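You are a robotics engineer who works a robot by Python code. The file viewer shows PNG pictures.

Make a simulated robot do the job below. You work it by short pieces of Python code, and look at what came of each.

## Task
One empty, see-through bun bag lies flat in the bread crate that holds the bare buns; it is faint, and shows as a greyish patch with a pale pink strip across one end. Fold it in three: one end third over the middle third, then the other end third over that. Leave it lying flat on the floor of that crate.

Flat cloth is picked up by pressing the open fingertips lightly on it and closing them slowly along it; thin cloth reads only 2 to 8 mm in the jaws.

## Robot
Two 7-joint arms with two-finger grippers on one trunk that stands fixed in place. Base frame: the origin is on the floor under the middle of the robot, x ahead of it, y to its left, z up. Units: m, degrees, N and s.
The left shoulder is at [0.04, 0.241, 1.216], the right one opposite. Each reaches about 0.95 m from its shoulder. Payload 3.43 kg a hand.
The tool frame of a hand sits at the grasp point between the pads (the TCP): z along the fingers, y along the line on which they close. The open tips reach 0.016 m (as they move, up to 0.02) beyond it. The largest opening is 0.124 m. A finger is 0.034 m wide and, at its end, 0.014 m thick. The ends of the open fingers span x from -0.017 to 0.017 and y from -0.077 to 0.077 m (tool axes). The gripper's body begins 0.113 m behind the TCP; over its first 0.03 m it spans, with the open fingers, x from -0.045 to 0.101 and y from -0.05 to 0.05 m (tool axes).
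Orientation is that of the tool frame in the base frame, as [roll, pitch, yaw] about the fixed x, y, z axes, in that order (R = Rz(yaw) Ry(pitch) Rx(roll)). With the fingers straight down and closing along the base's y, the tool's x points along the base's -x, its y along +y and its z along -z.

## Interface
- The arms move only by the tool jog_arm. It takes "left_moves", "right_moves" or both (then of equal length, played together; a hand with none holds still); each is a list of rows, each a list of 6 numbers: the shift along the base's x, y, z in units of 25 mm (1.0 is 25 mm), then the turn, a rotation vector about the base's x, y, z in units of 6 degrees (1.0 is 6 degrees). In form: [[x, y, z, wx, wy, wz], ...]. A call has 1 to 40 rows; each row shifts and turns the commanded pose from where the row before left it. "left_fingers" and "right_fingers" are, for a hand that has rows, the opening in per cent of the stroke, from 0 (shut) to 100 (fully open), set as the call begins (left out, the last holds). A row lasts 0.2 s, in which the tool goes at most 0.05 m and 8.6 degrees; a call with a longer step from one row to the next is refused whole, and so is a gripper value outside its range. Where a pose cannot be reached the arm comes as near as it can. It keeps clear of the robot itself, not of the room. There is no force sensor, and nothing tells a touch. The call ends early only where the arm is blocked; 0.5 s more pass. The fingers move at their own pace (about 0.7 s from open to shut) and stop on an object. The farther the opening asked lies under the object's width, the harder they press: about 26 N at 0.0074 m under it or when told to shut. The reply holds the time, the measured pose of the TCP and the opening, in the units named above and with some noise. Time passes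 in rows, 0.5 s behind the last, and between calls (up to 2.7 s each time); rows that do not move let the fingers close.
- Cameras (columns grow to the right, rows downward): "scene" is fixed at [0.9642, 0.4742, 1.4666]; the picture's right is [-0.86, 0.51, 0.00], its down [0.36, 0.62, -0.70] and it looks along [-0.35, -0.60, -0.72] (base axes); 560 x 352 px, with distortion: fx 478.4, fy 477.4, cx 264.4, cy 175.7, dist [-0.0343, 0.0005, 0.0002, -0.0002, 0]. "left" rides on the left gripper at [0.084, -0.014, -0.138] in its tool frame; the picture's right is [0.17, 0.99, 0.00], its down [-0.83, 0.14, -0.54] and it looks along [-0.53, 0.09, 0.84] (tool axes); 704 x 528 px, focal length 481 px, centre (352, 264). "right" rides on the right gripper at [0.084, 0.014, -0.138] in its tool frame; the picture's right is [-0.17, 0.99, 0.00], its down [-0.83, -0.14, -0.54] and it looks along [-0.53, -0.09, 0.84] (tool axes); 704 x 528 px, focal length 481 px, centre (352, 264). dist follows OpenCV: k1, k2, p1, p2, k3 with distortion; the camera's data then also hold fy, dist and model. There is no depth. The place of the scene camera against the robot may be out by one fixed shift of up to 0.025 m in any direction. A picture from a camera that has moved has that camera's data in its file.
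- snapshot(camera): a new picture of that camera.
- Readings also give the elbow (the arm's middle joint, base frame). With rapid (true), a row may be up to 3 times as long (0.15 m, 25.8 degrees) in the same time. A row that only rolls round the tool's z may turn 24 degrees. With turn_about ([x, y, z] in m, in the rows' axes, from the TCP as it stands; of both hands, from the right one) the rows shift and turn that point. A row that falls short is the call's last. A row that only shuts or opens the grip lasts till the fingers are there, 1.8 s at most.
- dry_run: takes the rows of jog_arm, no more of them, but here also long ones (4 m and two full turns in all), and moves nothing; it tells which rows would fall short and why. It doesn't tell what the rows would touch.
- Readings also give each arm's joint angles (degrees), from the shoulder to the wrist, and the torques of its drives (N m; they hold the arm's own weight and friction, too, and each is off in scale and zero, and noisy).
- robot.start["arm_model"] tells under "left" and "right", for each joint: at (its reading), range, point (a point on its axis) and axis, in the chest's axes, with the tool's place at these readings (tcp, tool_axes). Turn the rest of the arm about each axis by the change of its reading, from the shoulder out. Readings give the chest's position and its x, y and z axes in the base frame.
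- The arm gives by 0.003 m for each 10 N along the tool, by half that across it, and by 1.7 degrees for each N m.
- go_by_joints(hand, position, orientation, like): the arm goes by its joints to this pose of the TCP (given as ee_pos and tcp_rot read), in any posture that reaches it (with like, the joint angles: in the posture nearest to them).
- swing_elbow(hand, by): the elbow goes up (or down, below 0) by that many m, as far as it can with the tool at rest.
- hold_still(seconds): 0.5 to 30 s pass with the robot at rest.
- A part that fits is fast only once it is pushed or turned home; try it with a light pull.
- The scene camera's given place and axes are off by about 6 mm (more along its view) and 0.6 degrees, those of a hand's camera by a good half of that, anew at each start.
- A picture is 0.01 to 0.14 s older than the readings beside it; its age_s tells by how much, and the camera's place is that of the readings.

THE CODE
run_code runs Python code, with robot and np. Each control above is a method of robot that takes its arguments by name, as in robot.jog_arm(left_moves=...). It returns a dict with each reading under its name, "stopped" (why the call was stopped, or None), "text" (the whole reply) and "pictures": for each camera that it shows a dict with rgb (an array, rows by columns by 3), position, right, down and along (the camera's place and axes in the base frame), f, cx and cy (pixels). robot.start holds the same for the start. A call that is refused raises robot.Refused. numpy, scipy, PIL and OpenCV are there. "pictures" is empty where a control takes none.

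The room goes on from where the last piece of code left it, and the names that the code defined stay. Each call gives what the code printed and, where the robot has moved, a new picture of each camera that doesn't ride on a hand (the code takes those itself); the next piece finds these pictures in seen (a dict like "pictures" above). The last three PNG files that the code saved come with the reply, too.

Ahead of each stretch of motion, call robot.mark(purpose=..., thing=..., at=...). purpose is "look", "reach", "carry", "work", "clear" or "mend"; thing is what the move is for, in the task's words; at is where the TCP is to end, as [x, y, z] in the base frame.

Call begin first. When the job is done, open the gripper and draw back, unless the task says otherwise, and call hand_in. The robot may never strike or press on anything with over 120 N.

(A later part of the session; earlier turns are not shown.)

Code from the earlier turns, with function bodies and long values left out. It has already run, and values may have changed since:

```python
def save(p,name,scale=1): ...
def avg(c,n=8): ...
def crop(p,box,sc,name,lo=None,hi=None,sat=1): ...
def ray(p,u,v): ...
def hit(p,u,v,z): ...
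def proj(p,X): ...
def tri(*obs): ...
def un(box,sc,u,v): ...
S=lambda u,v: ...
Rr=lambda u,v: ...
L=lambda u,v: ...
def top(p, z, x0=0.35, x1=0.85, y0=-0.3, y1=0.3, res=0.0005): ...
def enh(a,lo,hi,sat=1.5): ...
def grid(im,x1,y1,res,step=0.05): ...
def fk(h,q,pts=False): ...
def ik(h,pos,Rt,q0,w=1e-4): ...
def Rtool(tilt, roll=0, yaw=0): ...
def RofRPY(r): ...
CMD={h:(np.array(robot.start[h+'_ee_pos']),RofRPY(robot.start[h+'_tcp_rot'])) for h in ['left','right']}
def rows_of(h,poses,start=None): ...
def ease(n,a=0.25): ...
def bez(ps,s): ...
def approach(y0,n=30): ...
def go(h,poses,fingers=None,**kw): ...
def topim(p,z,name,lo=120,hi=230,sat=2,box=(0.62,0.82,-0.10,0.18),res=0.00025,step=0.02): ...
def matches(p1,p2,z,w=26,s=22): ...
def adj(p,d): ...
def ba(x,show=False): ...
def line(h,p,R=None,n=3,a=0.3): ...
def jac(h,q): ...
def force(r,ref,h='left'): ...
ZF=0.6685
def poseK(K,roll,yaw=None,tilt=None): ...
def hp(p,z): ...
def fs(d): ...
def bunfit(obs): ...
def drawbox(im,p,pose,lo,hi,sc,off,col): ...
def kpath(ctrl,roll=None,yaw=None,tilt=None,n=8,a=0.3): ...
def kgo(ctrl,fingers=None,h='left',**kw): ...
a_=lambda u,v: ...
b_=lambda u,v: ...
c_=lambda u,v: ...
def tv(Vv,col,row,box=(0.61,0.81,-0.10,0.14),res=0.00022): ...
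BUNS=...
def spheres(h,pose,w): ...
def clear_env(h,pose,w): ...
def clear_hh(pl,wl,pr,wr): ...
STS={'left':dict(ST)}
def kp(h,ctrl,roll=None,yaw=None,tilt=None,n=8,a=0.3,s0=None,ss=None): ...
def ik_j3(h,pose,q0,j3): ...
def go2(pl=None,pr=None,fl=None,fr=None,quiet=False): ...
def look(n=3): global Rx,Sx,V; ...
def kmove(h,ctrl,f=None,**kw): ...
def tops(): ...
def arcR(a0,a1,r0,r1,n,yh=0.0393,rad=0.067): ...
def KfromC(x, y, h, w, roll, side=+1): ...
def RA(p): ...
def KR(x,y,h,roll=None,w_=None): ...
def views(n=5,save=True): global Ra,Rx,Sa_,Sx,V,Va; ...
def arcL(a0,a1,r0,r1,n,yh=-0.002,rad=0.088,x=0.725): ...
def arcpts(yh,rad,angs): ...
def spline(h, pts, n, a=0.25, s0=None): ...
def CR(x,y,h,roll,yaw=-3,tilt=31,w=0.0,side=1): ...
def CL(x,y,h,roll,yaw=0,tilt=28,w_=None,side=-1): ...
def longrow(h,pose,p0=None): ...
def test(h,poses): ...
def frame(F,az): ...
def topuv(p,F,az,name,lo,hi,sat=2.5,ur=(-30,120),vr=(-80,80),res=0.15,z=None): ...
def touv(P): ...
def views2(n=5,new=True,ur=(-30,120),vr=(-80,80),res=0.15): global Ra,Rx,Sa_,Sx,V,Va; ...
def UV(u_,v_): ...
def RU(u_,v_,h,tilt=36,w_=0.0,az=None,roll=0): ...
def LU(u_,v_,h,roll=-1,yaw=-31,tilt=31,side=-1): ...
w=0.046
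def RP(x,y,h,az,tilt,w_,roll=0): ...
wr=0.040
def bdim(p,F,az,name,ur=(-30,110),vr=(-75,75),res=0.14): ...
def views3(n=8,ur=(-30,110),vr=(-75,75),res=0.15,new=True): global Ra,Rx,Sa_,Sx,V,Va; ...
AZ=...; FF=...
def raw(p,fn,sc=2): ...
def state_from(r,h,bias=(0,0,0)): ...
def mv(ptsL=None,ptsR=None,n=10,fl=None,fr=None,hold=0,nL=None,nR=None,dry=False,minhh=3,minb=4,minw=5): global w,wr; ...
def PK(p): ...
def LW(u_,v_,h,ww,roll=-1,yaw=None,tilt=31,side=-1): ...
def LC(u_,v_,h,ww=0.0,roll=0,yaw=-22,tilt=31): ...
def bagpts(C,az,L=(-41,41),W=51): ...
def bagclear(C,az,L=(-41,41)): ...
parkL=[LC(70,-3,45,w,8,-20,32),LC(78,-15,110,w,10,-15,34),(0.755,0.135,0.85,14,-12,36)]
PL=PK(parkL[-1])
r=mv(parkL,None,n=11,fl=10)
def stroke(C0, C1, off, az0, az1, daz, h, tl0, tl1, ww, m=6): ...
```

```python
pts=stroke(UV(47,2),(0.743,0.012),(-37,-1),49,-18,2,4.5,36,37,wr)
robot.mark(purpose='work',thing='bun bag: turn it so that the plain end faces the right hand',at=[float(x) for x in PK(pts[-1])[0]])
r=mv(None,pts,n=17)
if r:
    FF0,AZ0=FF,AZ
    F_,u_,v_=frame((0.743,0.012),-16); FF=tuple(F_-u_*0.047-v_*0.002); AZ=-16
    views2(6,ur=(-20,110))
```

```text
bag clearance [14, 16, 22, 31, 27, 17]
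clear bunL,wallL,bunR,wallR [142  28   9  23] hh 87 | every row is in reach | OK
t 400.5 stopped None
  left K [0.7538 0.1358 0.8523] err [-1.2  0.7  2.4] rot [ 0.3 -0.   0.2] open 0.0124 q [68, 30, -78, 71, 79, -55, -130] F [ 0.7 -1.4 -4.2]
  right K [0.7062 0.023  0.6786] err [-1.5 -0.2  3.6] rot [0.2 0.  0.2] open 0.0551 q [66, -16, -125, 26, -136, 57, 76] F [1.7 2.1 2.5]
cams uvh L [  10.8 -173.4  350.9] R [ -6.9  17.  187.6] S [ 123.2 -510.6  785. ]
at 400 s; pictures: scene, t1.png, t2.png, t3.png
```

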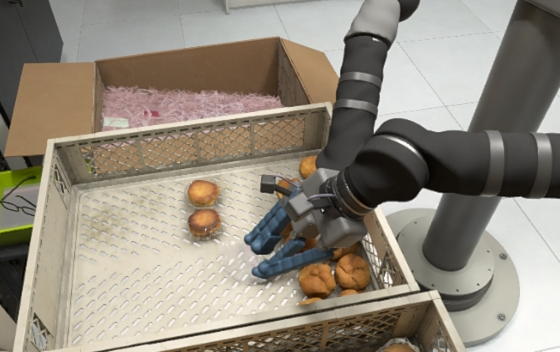

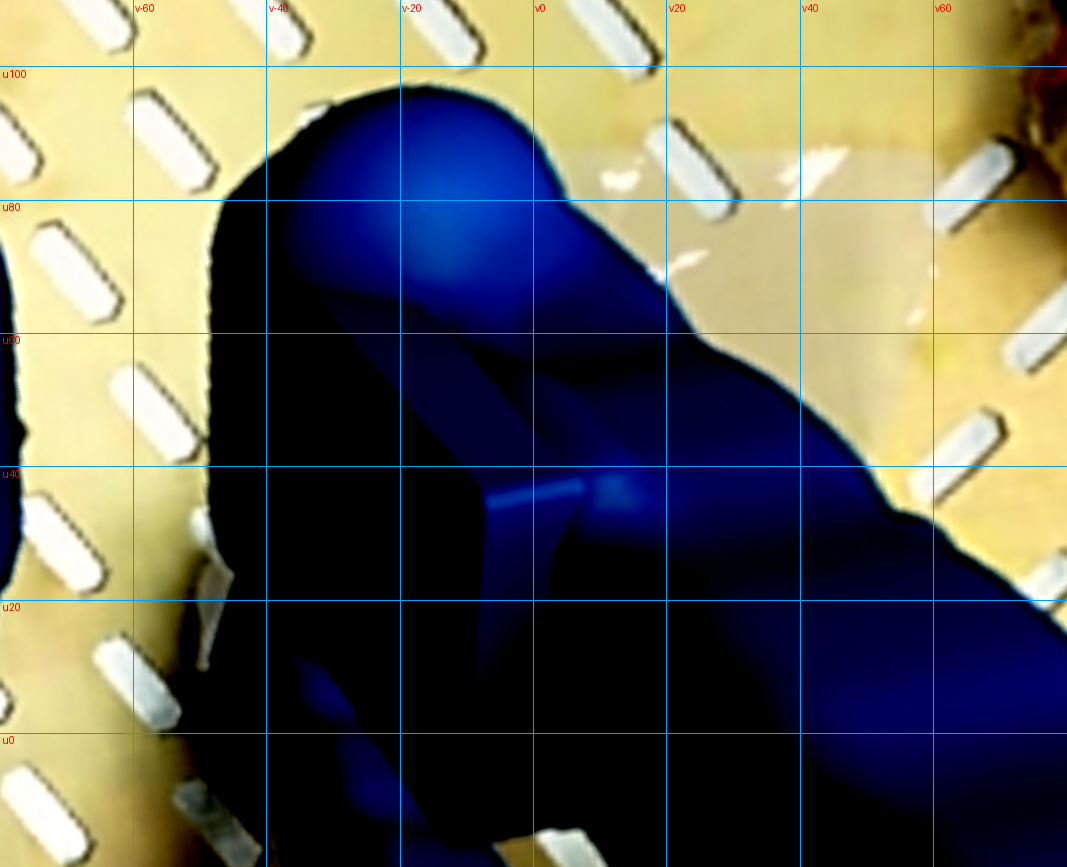

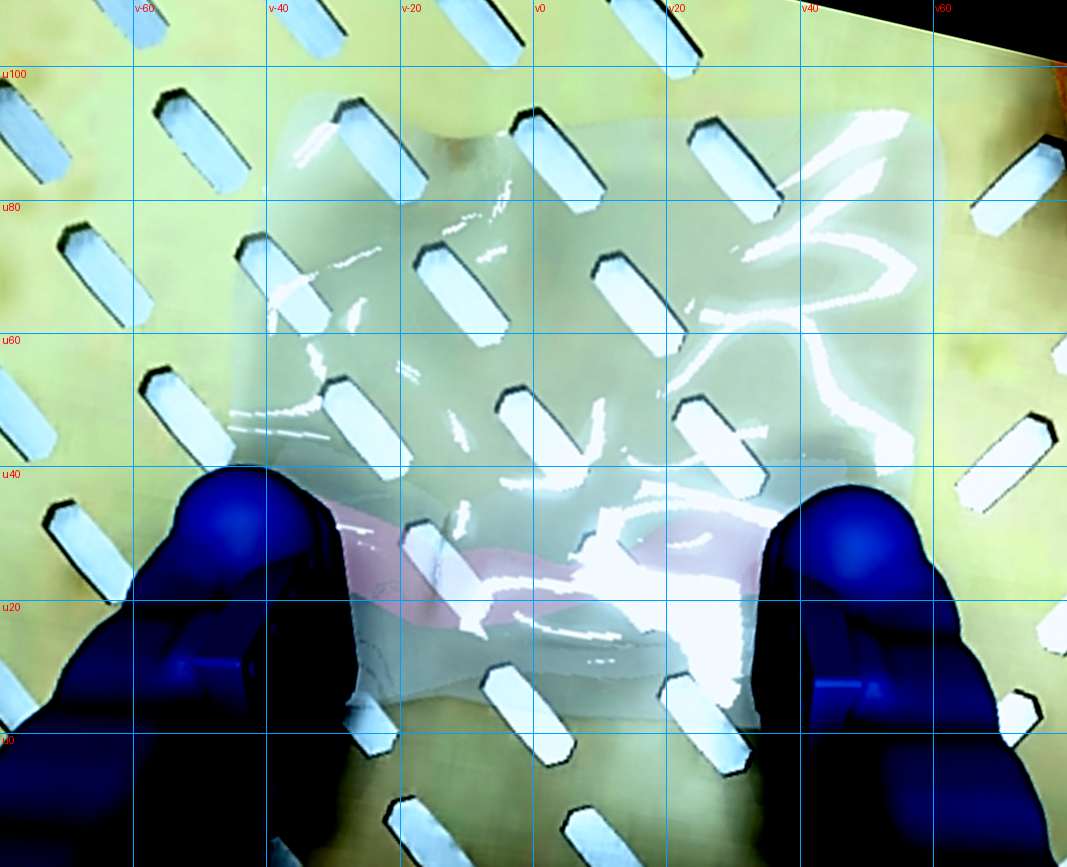

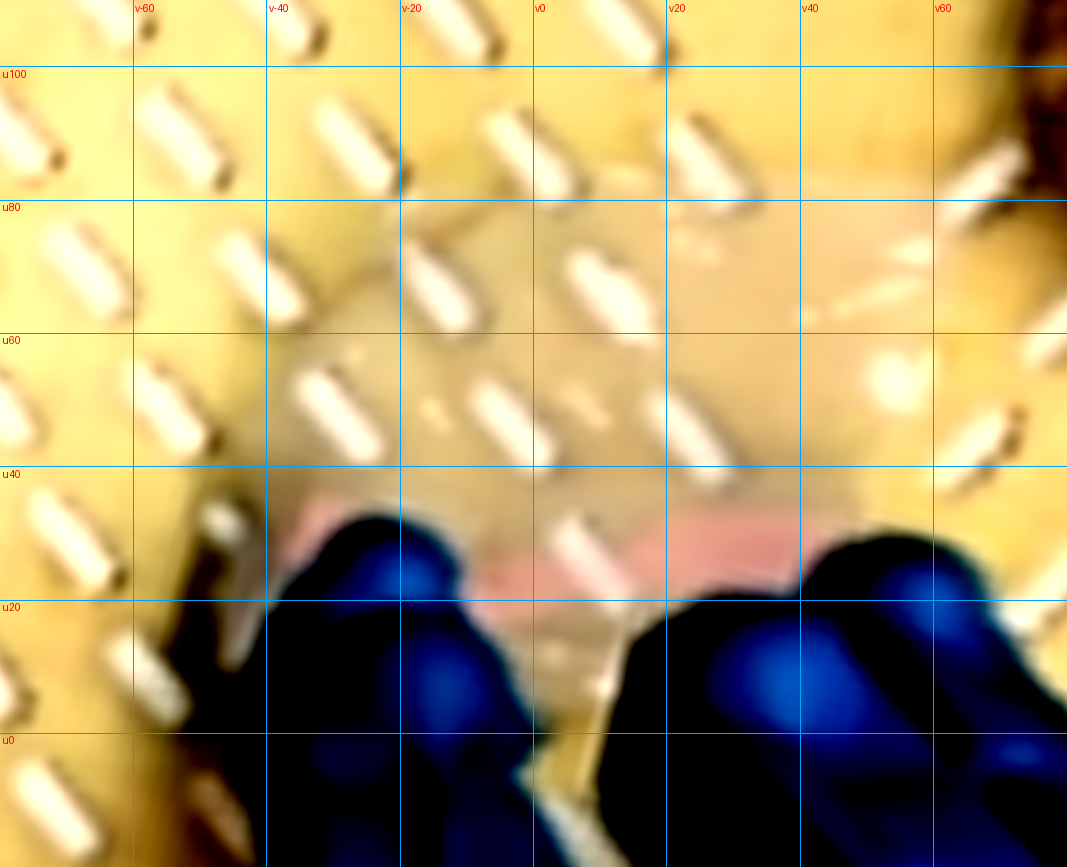

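```python
c=UV(22,-6); K0=STS['right']['K']; print(c,K0)
w2=0.011
ptsA=[RP(K0[0]+0.001,K0[1],20,-15,37,wr)]
ptsB=[RP(0.715,0.022,36,10,36,w2),RP(c[0],c[1],34,45,37,w2),RP(c[0],c[1],22,59,39,w2),RP(c[0],c[1],4.5,60,39,w2)]
# look-ahead dry run of the whole path, with the stroke
off=(22-47,-6-2)
ptsC=stroke((0.743,0.012),(0.733,-0.003),off,60,-17,-76,4.5,39,40,w2)
print(np.round(ptsC,3))
p1,s1=spline('right',ptsA,3); p2,s2=spline('right',ptsB,17,s0=s1); p3,s3=spline('right',ptsC,19,s0=s2)
print(robot.dry_run(right_moves=rows_of('right',p1+p2+p3))['text'])
print(np.min([clear_env('right',p,w2)[:2] for p in p2+p3],0),min(clear_hh(CMD['left'],w,p,w2) for p in p2+p3))
```

```text
[0.72117356 0.02658103] [0.70770895 0.02315984 0.675     ]
bag clearance [12, 15, 25, 19, 16, 19]
[[ 7.2300e-01  2.9000e-02  6.7300e-01  0.0000e+00  4.7167e+01  3.9167e+01]
 [ 7.2600e-01  3.0000e-02  6.7300e-01  0.0000e+00  3.4333e+01  3.9333e+01]
 [ 7.3000e-01  2.9000e-02  6.7300e-01  0.0000e+00  2.1500e+01  3.9500e+01]
 [ 7.3400e-01  2.8000e-02  6.7300e-01  0.0000e+00  8.6670e+00  3.9667e+01]
 [ 7.3800e-01  2.5000e-02  6.7300e-01  0.0000e+00 -4.1670e+00  3.9833e+01]
 [ 7.4200e-01  2.2000e-02  6.7300e-01  0.0000e+00 -1.7000e+01  4.0000e+01]]
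right hand would fall short: row 19, 20, 36, 37, 38, 39 (row 19: the arm is stretched; short by 0.004 m and 0.0 degrees; no clear posture reaches the last pose from here)
[23 34] 77
at 400 s; pictures: scene
```

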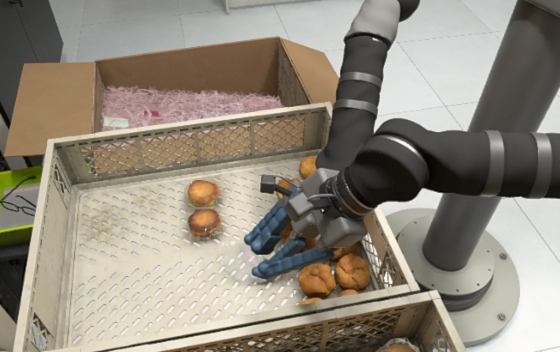

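```python
def plan2(v0,az0,tl0,az1,tl1,C1):
    c=UV(22,v0)
    ptsB=[RP(0.715,0.022,36,10,37,w2),RP(c[0],c[1],34,az0-15,tl0-1,w2),RP(c[0],c[1],22,az0-1,tl0,w2),RP(c[0],c[1],4.5,az0,tl0,w2)]
    ptsC=stroke((0.743,0.012),C1,(22-47,v0-2),az0,az1,-16-az0,4.5,tl0,tl1,w2)
    p1,s1=spline('right',ptsA,3); p2,s2=spline('right',ptsB,17,s0=s1); p3,s3=spline('right',ptsC,19,s0=s2)
    print((v0,az0,tl0,az1,tl1,C1),robot.dry_run(right_moves=rows_of('right',p1+p2+p3))['text'],np.min([clear_env('right',p,w2)[:2] for p in p2+p3],0))
    return ptsB,ptsC
plan2(-3,58,40,-15,42,(0.728,-0.008)); plan2(-3,60,42,-18,43,(0.728,-0.010)); plan2(-3,57,40,-12,41,(0.728,-0.006));
```

```text
bag clearance [11, 14, 23, 20, 15, 15]
(-3, 58, 40, -15, 42, (0.728, -0.008)) every row is in reach [20 19]
bag clearance [11, 15, 24, 19, 15, 11]
(-3, 60, 42, -18, 43, (0.728, -0.01)) right hand would fall short: row 38, 39 (row 38: the arm is stretched; short by 0.002 m and 3.0 degrees; no clear posture reaches the last pose from here) [20 17]
bag clearance [11, 14, 22, 21, 15, 13]
(-3, 57, 40, -12, 41, (0.728, -0.006)) every row is in reach [20 23]
at 400 s; pictures: scene
```

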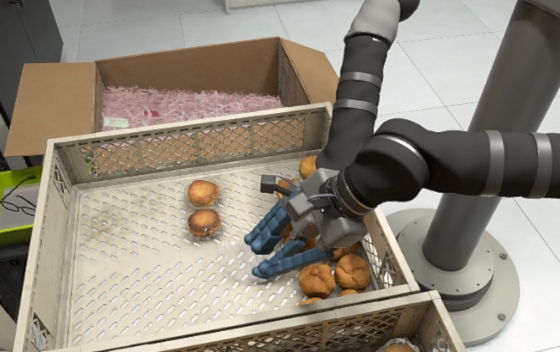

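```python
ptsB,ptsC=plan2(-3,58,40,-15,42,(0.728,-0.008))
robot.mark(purpose='reach',thing='folded part of the bun bag (second turning stroke)',at=[float(x) for x in PK(ptsB[-1])[0]])
r=mv(None,ptsA,n=2)
r=mv(None,ptsB[:3],n=14,fr=9)
views2(6,ur=(-20,110))
```

```text
bag clearance [11, 14, 23, 20, 15, 15]
(-3, 58, 40, -15, 42, (0.728, -0.008)) every row is in reach [20 19]
clear bunL,wallL,bunR,wallR [142  28  32  30] hh 84 | every row is in reach | OK
t 401.3 stopped None
  left K [0.7539 0.1359 0.852 ] err [-1.1  0.8  2.1] rot [ 0.3 -0.   0.2] open 0.0124 q [68, 30, -78, 71, 79, -55, -130] F [ 1.3 -1.4 -4.4]
  right K [0.7077 0.0238 0.6901] err [-1.   0.6 -0.4] rot [ 0.   0.1 -0.2] open 0.0551 q [70, -13, -125, 36, -138, 58, 79] F [-0.5  2.5 -2.1]
clear bunL,wallL,bunR,wallR [142  28  32  37] hh 85 | every row is in reach | OK
Traceback (most recent call last):
  File "code168", line 4, in <module>
    r=mv(None,ptsB[:3],n=14,fr=9)
  File "code144", line 26, in mv
    r=go2(PL,PR,fl,fr)
  File "code34", line 10, in go2
    r=robot.jog_arm(**a); LOG.append(r)
Refused: row 7 steps farther than a row can; nothing moved
at 401 s; pictures: scene
```

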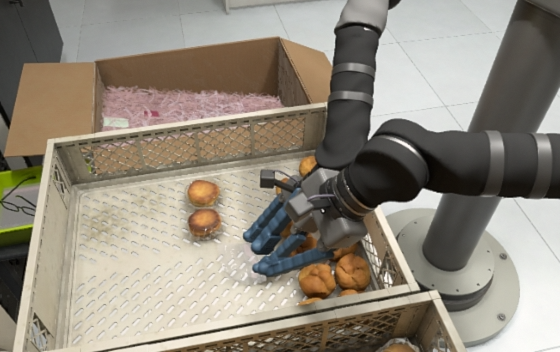

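```python
r=mv(None,ptsB[:3],n=17,fr=9)
views2(6,ur=(-20,110))
```

```text
clear bunL,wallL,bunR,wallR [142  28  32  37] hh 84 | every row is in reach | OK
Traceback (most recent call last):
  File "code169", line 1, in <module>
    r=mv(None,ptsB[:3],n=17,fr=9)
  File "code144", line 26, in mv
    r=go2(PL,PR,fl,fr)
  File "code34", line 10, in go2
    r=robot.jog_arm(**a); LOG.append(r)
Refused: row 9 steps farther than a row can; nothing moved
at 401 s; pictures: scene
```

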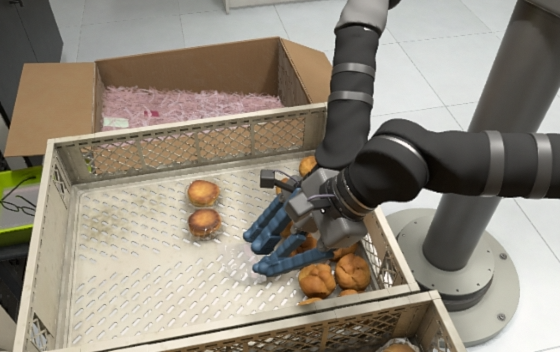

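```python
c=UV(22,-3)
ptsB2=[RP(0.712,0.023,29,3,37,w2),RP(0.716,0.0235,33,22,38,w2),RP(0.719,0.0237,30,41,39,w2),RP(c[0],c[1],22,58,40,w2)]
pp,_=spline('right',ptsB2,14); print(np.round([np.linalg.norm(x[3:])*6 for x in rows_of('right',pp)],1))
r=mv(None,ptsB2,n=14,fr=9)
views2(6,ur=(-20,110))
```

```text
[0.9 2.6 4.5 6.3 6.8 7.3 7.7 8.6 8.7 7.  6.  3.9 2.1 0.7]
clear bunL,wallL,bunR,wallR [142  28  31  37] hh 85 | every row is in reach | OK
Traceback (most recent call last):
  File "code170", line 4, in <module>
    r=mv(None,ptsB2,n=14,fr=9)
  File "code144", line 26, in mv
    r=go2(PL,PR,fl,fr)
  File "code34", line 10, in go2
    r=robot.jog_arm(**a); LOG.append(r)
Refused: row 9 steps farther than a row can; nothing moved
at 401 s; pictures: scene
```

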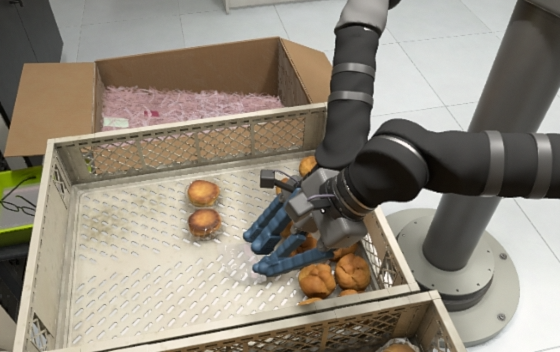

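```python
r=mv(None,ptsB2,n=16,fr=9)
views2(6,ur=(-20,110))
```

```text
clear bunL,wallL,bunR,wallR [142  28  31  37] hh 85 | every row is in reach | OK
t 405.1 stopped None
  left K [0.7539 0.1358 0.8521] err [-1.1  0.7  2.2] rot [ 0.3 -0.   0.2] open 0.0124 q [68, 30, -78, 71, 79, -55, -130] F [ 0.2 -1.1 -3.5]
  right K [0.7193 0.0241 0.6913] err [-1.1  0.4  0.9] rot [ 0.1 -0.1 -0.1] open 0.011 q [63, 3, -95, 30, -73, 37, -62] F [ 1.2  1.8 -1.7]
cams uvh L [  10.9 -173.5  350.7] R [ 26.2  22.3 197.3] S [ 123.2 -510.6  785. ]
at 405 s; pictures: scene, t1.png, t2.png, t3.png
```

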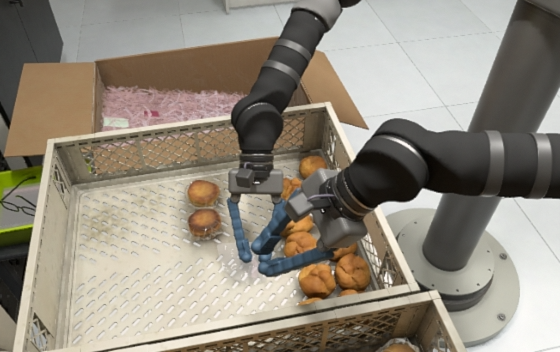

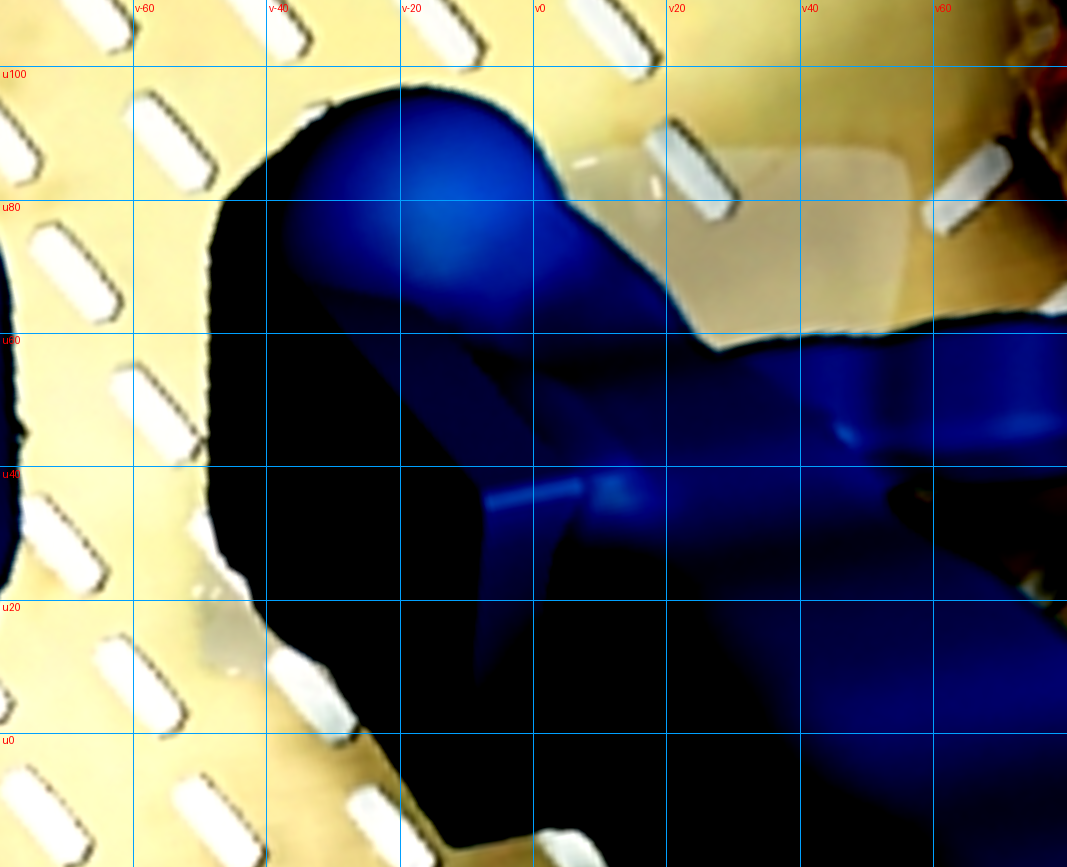

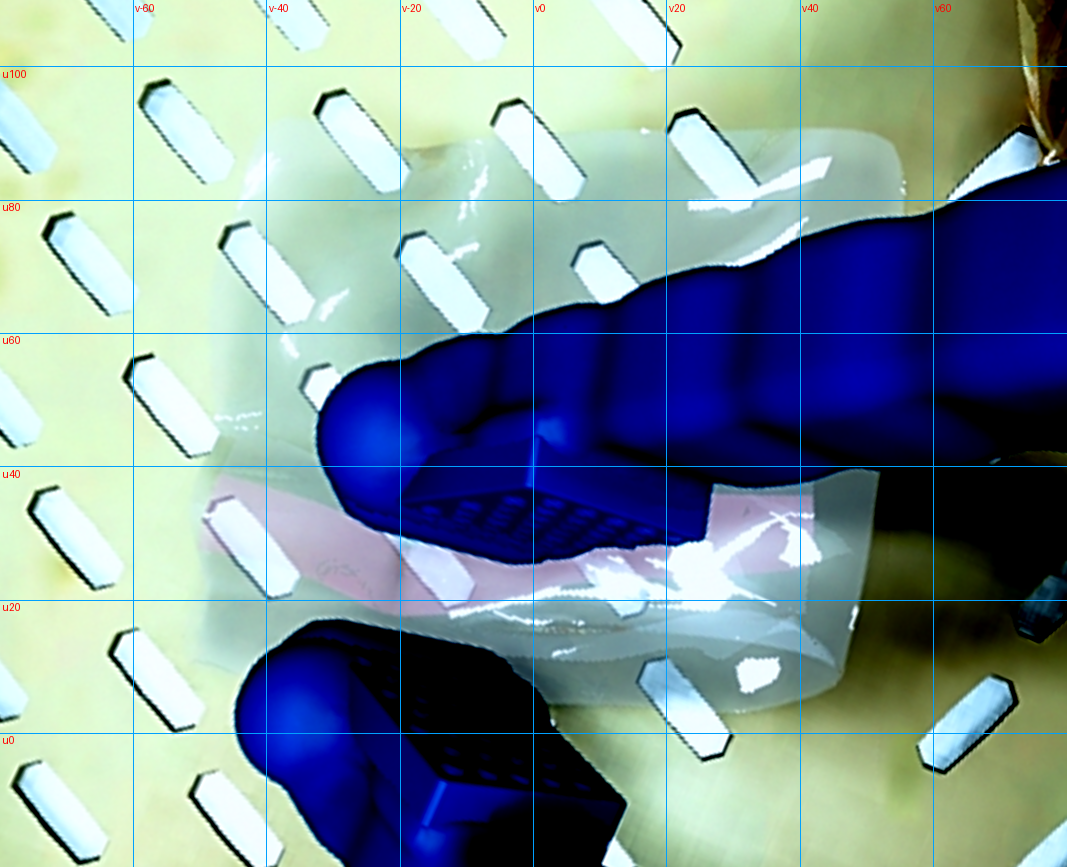

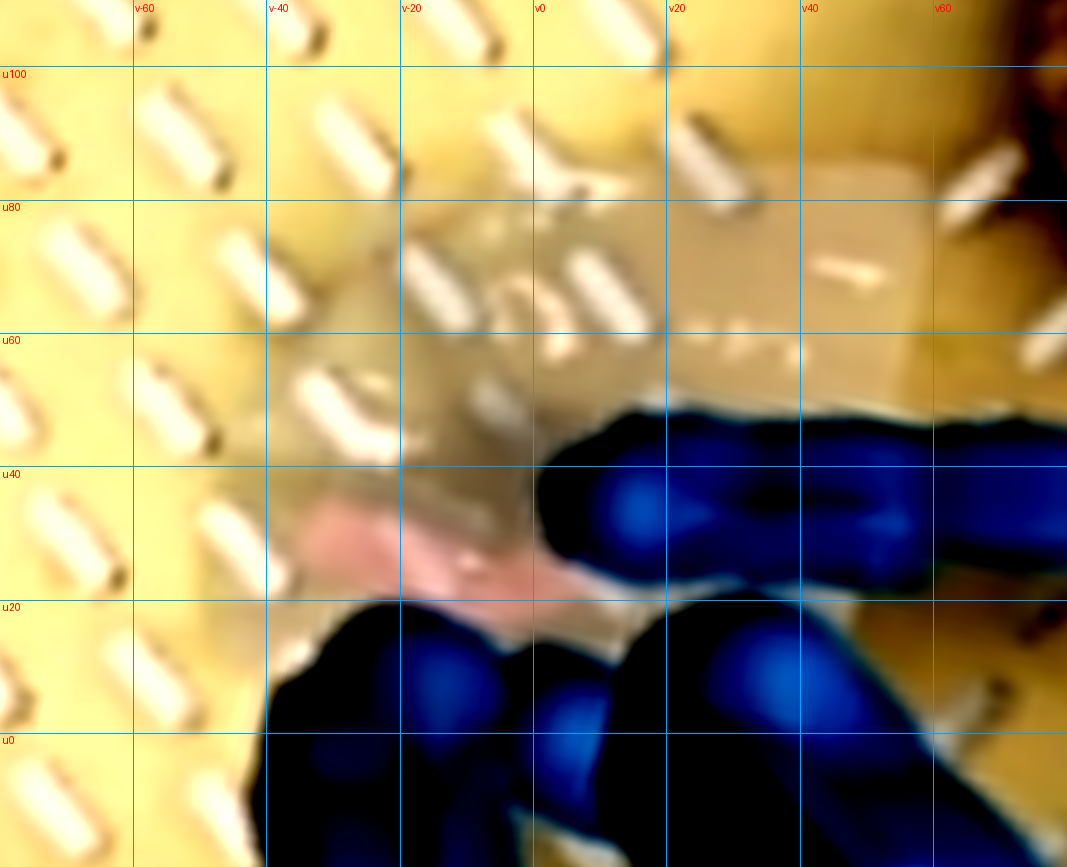

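```python
w2=0.005
c=UV(24,-3)
robot.mark(purpose='work',thing='bun bag: turn it so that the plain end faces the right hand',at=[0.735,0.018,0.688])
r=mv(None,[RP(c[0],c[1],12,58,40,w2),RP(c[0],c[1],3.5,58,40,w2)],n=5,fr=4)
if r:
    ptsC=stroke((0.743,0.012),(0.728,-0.008),(24-47,-5),58,-15,-74,3.5,40,42,w2)
    r=mv(None,ptsC,n=17)
if r:
    F_,u_,v_=frame((0.728,-0.008),-89); FF=tuple(F_-u_*0.047-v_*0.002); AZ=-89
    views2(6,ur=(-20,110))
```

```text
clear bunL,wallL,bunR,wallR [142  28  30 130] hh 95 | every row is in reach | OK
t 406.4 stopped None
  left K [0.7536 0.1357 0.8524] err [-1.4  0.6  2.5] rot [ 0.3 -0.   0.2] open 0.0124 q [68, 30, -78, 71, 79, -55, -130] F [-0.1 -1.  -2.8]
  right K [0.7225 0.0242 0.6738] err [0.2 1.1 2.3] rot [ 0.2 -0.1 -0.1] open 0.0043 q [60, -4, -90, 13, -69, 42, -78] F [2.6 1.2 5.3]
bag clearance [11, 14, 23, 20, 15, 15]
clear bunL,wallL,bunR,wallR [142  28  22  19] hh 89 | every row is in reach | OK
t 410.1 stopped None
  left K [0.7536 0.1357 0.8524] err [-1.4  0.6  2.5] rot [ 0.3 -0.   0.2] open 0.0124 q [68, 30, -78, 71, 79, -55, -130] F [ 0.9 -1.4 -3.9]
  right K [0.7337 0.0163 0.6746] err [1.  1.2 3.1] rot [ 0.  -0.1  1.4] open 0.0043 q [60, -20, -115, 11, -145, 48, 70] F [5.  2.1 4.2]
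cams uvh L [-151.1  -29.8  351. ] R [ 30.1  29.8 181.6] S [-440.6 -236.1  785. ]
at 410 s; pictures: scene, t1.png, t2.png, t3.png
```

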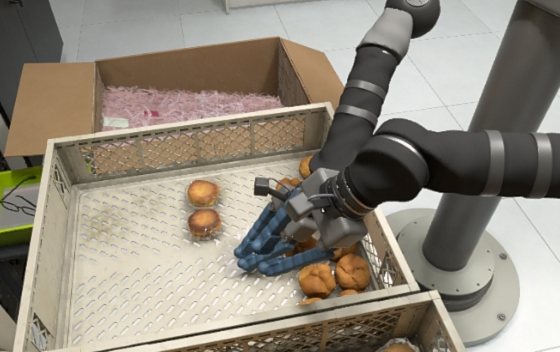

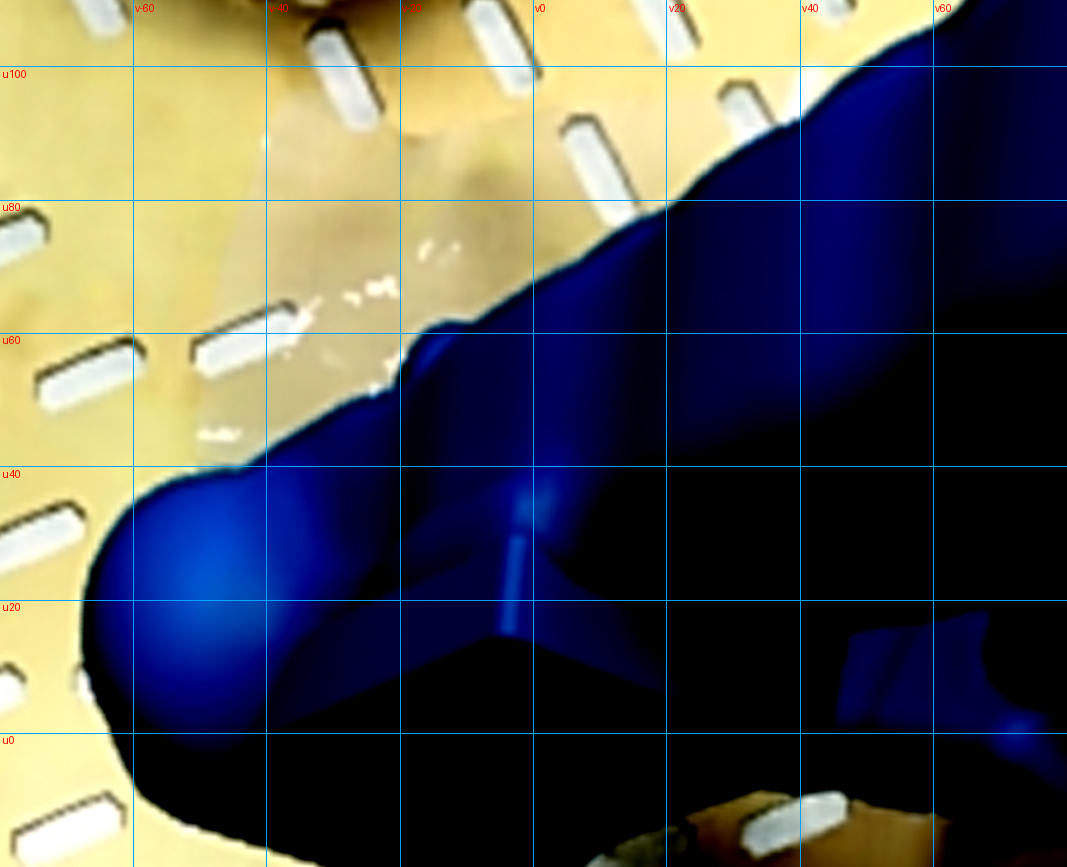

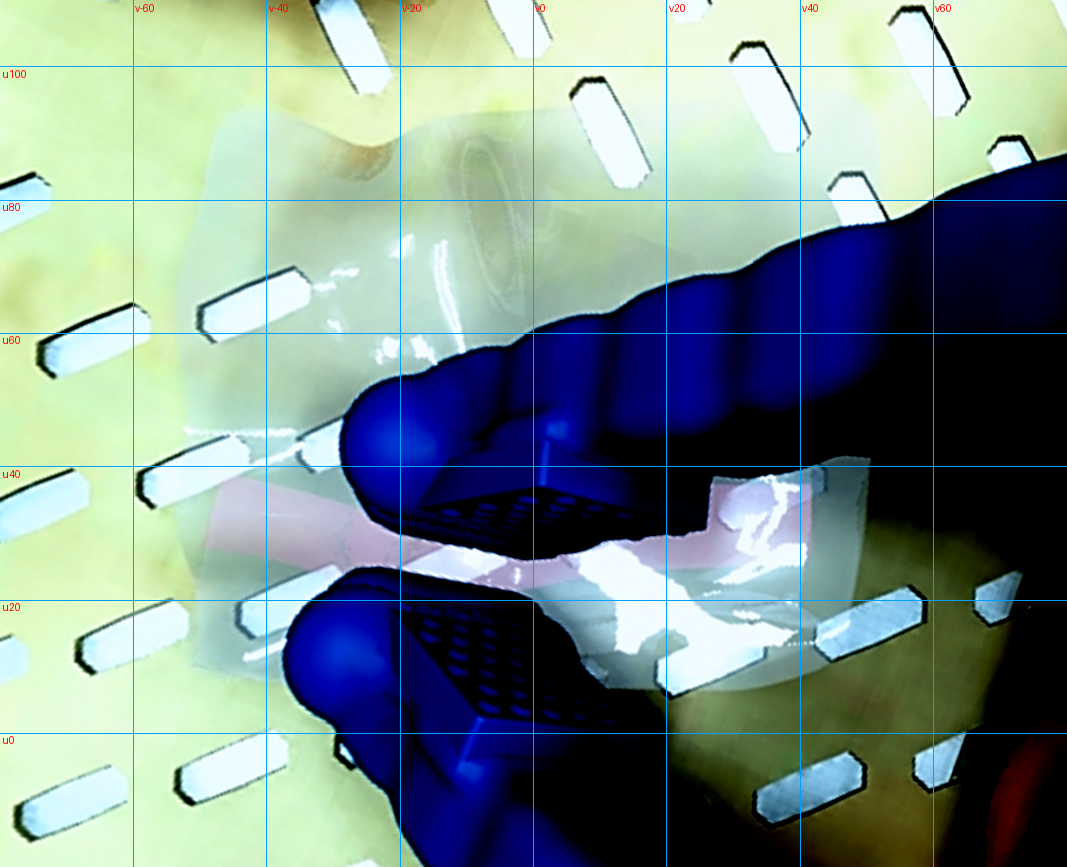

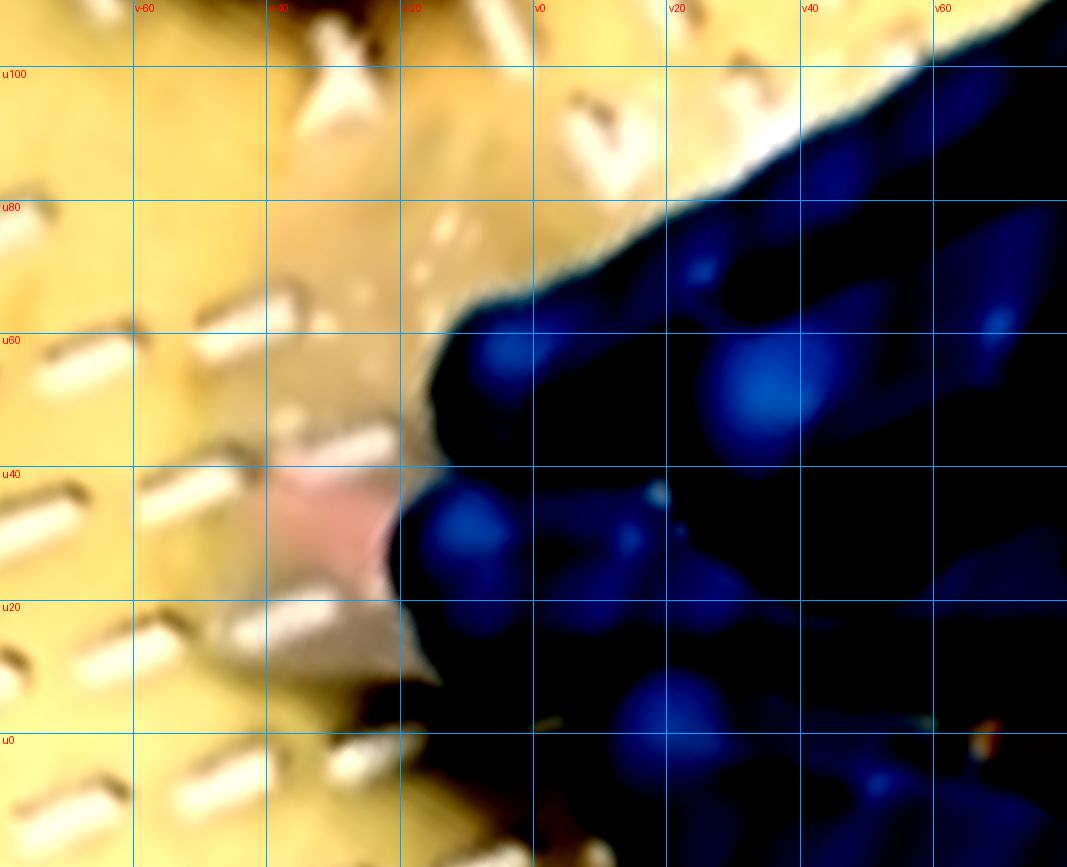

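```python
FFb,AZb=FF,AZ
FF,AZ=FF0,51
for u0 in (-60,-50,-40):
    print(u0,[(v0,[clear_env('right',PK(RU(u0,v0,9,tl,0.055,az=51)),0.055)[0] for tl in (24,36)]) for v0 in (-12,-6,0,6,12)])
for uc in (10,15,20,25):
    print('bag centre',uc,[(v0,bagclear(UV(uc,v0),51)) for v0 in (-12,-6,0,6,12)])
p_mid=[PK(RP(0.733,0.015,35,-10,42,0.03)),PK(RP(0.71,-0.02,50,20,38,0.03)),PK(RU(-40,0,50,36,0.055,az=51))]
for u0,tl in [(-50,20),(-50,24),(-50,28),(-20,28),(-20,32),(10,32),(30,36),(40,40),(50,44),(55,48)]:
    p=PK(RU(u0,0,6,tl,0.055,az=51)); q,e1,e2=ik('right',p[0],p[1],[68,4,-114,35,-67,28,-40]); print(u0,tl,np.round(q),round(e1*1000,1),clear_env('right',p,0.055)[:2])
```

```text
-60 [(-12, [-16, -17]), (-6, [-11, -11]), (0, [-5, -6]), (6, [1, 0]), (12, [6, 6])]
-50 [(-12, [-11, -13]), (-6, [-6, -8]), (0, [-1, -2]), (6, [4, 3]), (12, [6, 6])]
-40 [(-12, [-4, -6]), (-6, [0, -2]), (0, [4, 2]), (6, [9, 7]), (12, [6, 6])]
bag centre 10 [(-12, 1), (-6, 7), (0, 13), (6, 11), (12, 5)]
bag centre 15 [(-12, 1), (-6, 7), (0, 13), (6, 12), (12, 7)]
bag centre 20 [(-12, 1), (-6, 7), (0, 13), (6, 14), (12, 9)]
bag centre 25 [(-12, 1), (-6, 7), (0, 13), (6, 17), (12, 12)]
-50 20 [  75.    4. -126.   42.  -73.   41.  -32.] 0.0 (-1, 127)
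-50 24 [  72.    9. -115.   47.  -86.   40.  -27.] 0.0 (-2, 124)
-50 28 [  75.   10. -125.   51.  -72.   29.  -27.] 0.0 (-2, 120)
-20 28 [  72.    4. -121.   39.  -70.   34.  -35.] 0.0 (15, 131)
-20 32 [  72.    7. -120.   44.  -70.   28.  -34.] 0.0 (14, 123)
10 32 [  68.   -0. -114.   28.  -67.   35.  -46.] 0.0 (17, 132)
30 36 [  64.   -5. -107.   16.  -62.   37.  -59.] 0.0 (22, 128)
40 40 [  62.   -8. -110.   10.  -48.   35.  -70.] 0.3 (25, 120)
50 44 [  61.   -7. -106.   10.  -44.   32.  -76.] 1.4 (27, 111)
55 48 [  60.   -7. -104.   10.  -36.   30.  -84.] 1.8 (28, 107)
at 410 s; pictures: none, as the robot has not moved
```

```python
def LP(x,y,h,yaw,tilt,ww,roll=0):
    ext=0.002*min(1,ww/0.04)-0.0008*(1-min(1,ww/0.04)); return (x,y,ZF+h/1000+ext,roll,yaw,tilt)
K0=STS['right']['K']; wl=0.005
rA=[RP(K0[0]-0.001,K0[1],20,-12,41,wr)]
rB=[RP(0.725,0.006,38,4,39,0.03),RP(0.714,-0.010,50,20,38,0.044),RP(0.702,-0.028,56,36,37,0.044),RP(0.689,-0.046,56,51,36,0.044)]
p1,s1=spline('right',rA,2); p2,s2=spline('right',rB,15,s0=s1)
print(robot.dry_run(right_moves=rows_of('right',p1+p2))['text'],np.min([clear_env('right',p,0.044)[:2] for p in p2],0),max(np.linalg.norm(x[3:])*6 for x in rows_of('right',p1+p2)))
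for y0,tl in [(8,33),(8,36),(4,34)]:
    lB=[LP(0.745,0.08,120,-4,35,wl,8),LP(0.735,0.025,50,y0-2,tl,wl,1),LP(0.7335,0.015,20,y0,tl,wl),LP(0.7335,0.015,2,y0,tl,wl)]
    lC=[LP(0.7335+0.015*t,0.015+0.021*t,2,y0-38*t,tl-(tl-32)*t,wl) for t in (0.33,0.66,1)]
    q1,t1=spline('left',lB,12); q2,t2=spline('left',lC,11,s0=t1)
    print(y0,tl,robot.dry_run(left_moves=rows_of('left',p1[:0]+[CMD['left']]*17+q1+q2),right_moves=rows_of('right',p1+p2+[p2[-1]]*23))['text'],np.min([clear_env('left',p,wl)[:2] for p in q1+q2],0),min(clear_hh(p,wl,p2[-1],0.044) for p in q1+q2))
```

```text
every row is in reach [34 35] 5.698926322071885
8 33 every row is in reach [37 31] -5
8 36 every row is in reach [34 31] -13
4 34 every row is in reach [37 31] -8
at 410 s; pictures: scene
```

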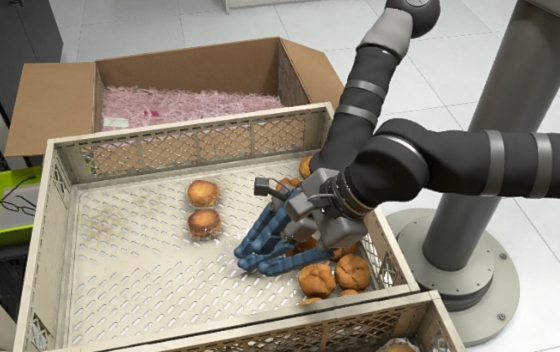

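```python
y0,tl=8,33
lB=[LP(0.745,0.08,120,-4,35,wl,8),LP(0.735,0.025,50,y0-2,tl,wl,1),LP(0.7335,0.015,20,y0,tl,wl)]
lC=[LP(0.7335+0.015*t,0.015+0.021*t,2,y0-38*t,tl-(tl-32)*t,wl) for t in (0.33,0.66,1)]
q1,t1=spline('left',lB+[LP(0.7335,0.015,2,y0,tl,wl)],12); q2,t2=spline('left',lC,11,s0=t1)
for e in [(0.689,-0.065,62),(0.685,-0.075,65),(0.69,-0.085,70)]:
    rB=[RP(0.725,0.004,38,4,39,0.03),RP(0.713,-0.020,53,20,38,0.044),RP(0.70,-0.048,62,36,37,0.044),RP(e[0],e[1],e[2],51,36,0.044)]
    p2,s2=spline('right',rB,14,s0=s1)
    print(e,np.min([clear_env('right',p,0.044)[:2] for p in p2],0),min(clear_hh(p,wl,p2[-1],0.044) for p in q1+q2),max(np.linalg.norm(x[3:])*6 for x in rows_of('right',p1+p2)))
```

```text
(0.689, -0.065, 62) [34 36] -1 6.230021119462039
(0.685, -0.075, 65) [35 36] 6 6.565285648611036
(0.69, -0.085, 70) [35 36] 10 6.862398437882229
at 410 s; pictures: none, as the robot has not moved
```

```python
def mv(ptsL=None,ptsR=None,n=10,fl=None,fr=None,hold=0,nL=None,nR=None,dry=False,minhh=3,minb=4,minw=5,dL=0,dR=0):
    global w,wr
    pl=pr=None
    if ptsL: pl,sl=spline('left',ptsL,nL or n); pl=[CMD['left']]*dL+pl
    if ptsR: pr,sr=spline('right',ptsR,nR or n); pr=[CMD['right']]*dR+pr
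    N=max(len(pl or []),len(pr or []))+hold
    PL=(pl+[pl[-1]]*(N-len(pl))) if pl else None; PR=(pr+[pr[-1]]*(N-len(pr))) if pr else None
    wl2=w if fl is None else fl*0.00124; wr2=wr if fr is None else fr*0.00124
    ce=[];hh=[]
    for i in range(N):
        a=PL[i] if PL else CMD['left']; b=PR[i] if PR else CMD['right']
        wa=w if i<1 else wl2; wb=wr if i<1 else wr2
        ce.append(clear_env('left',a,wa)[:2]+clear_env('right',b,wb)[:2]); hh.append(clear_hh(a,wa,b,wb))
    ce=np.array(ce).min(0); a={}
    if PL: a['left_moves']=rows_of('left',PL)
    if PR: a['right_moves']=rows_of('right',PR)
    mr=max(np.linalg.norm(x[3:])*6 for k in a for x in a[k]); mt=max(np.linalg.norm(x[:3])*25 for k in a for x in a[k])
    t=robot.dry_run(**a)['text']
    ok=('every row is in reach' in t) and 'short' not in t and min(hh)>=minhh and ce[0]>=minb and ce[2]>=minb and ce[1]>=minw and ce[3]>=minw and mr<8.5 and mt<49
    print('clear bunL,wallL,bunR,wallR',ce,'hh',min(hh),'step',round(mt),round(mr,1),'|',t,'| OK' if ok else '| NOT MOVED')
    if dry or not ok: return None
    r=go2(PL,PR,fl,fr)
    if pl: STS['left']=sl
    if pr: STS['right']=sr
    w,wr=wl2,wr2
    return r
rB=[RP(0.725,0.003,38,4,39,0.03),RP(0.713,-0.024,55,20,38,0.044),RP(0.70,-0.056,66,36,37,0.044),RP(0.688,-0.09,70,51,36,0.044)]
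robot.mark(purpose='reach',thing='folded part of the bun bag (left hand takes over the turn)',at=[float(x) for x in PK(lB[-1])[0]])
r=mv(None,rA,n=2)
if r: r=mv(lB,rB,nL=11,nR=14,dL=8,fl=4,fr=36)
FF,AZ=FFb,AZb
views2(6,ur=(-20,110))
```

```text
clear bunL,wallL,bunR,wallR [142  28  39  26] hh 88 step 8 1.6 | every row is in reach | OK
t 411.3 stopped None
  left K [0.7538 0.136  0.8521] err [-1.2  0.9  2.2] rot [ 0.3 -0.   0.2] open 0.0124 q [68, 30, -78, 71, 79, -55, -130] F [ 0.6 -1.3 -3. ]
  right K [0.7307 0.0153 0.6874] err [-0.9  0.2 -0.6] rot [ 0.1 -0.1  0.8] open 0.005 q [67, -11, -119, 33, -148, 54, 77] F [-0.4  2.  -1.8]
clear bunL,wallL,bunR,wallR [48 28 35 36] hh 24 step 25 6.8 | every row is in reach | OK
t 415.7 stopped None
  left K [0.7335 0.0163 0.69  ] err [0.  1.3 2. ] rot [-0.   0.1 -0. ] open 0.0047 q [60, -4, -86, 34, 51, -60, -98] F [ 1.2  0.2 -0.1]
  right K [ 0.6872 -0.0893  0.7413] err [-0.8  0.7  0.8] rot [-0.   0.1  1.1] open 0.0448 q [78, 25, -115, 66, -82, 27, -26] F [-2.   3.5 -0.6]
cams uvh L [ 10.7  -2.2 196.8] R [144.7  40.9 250.8] S [-440.6 -236.1  785. ]
at 416 s; pictures: scene, t1.png, t2.png, t3.png
```

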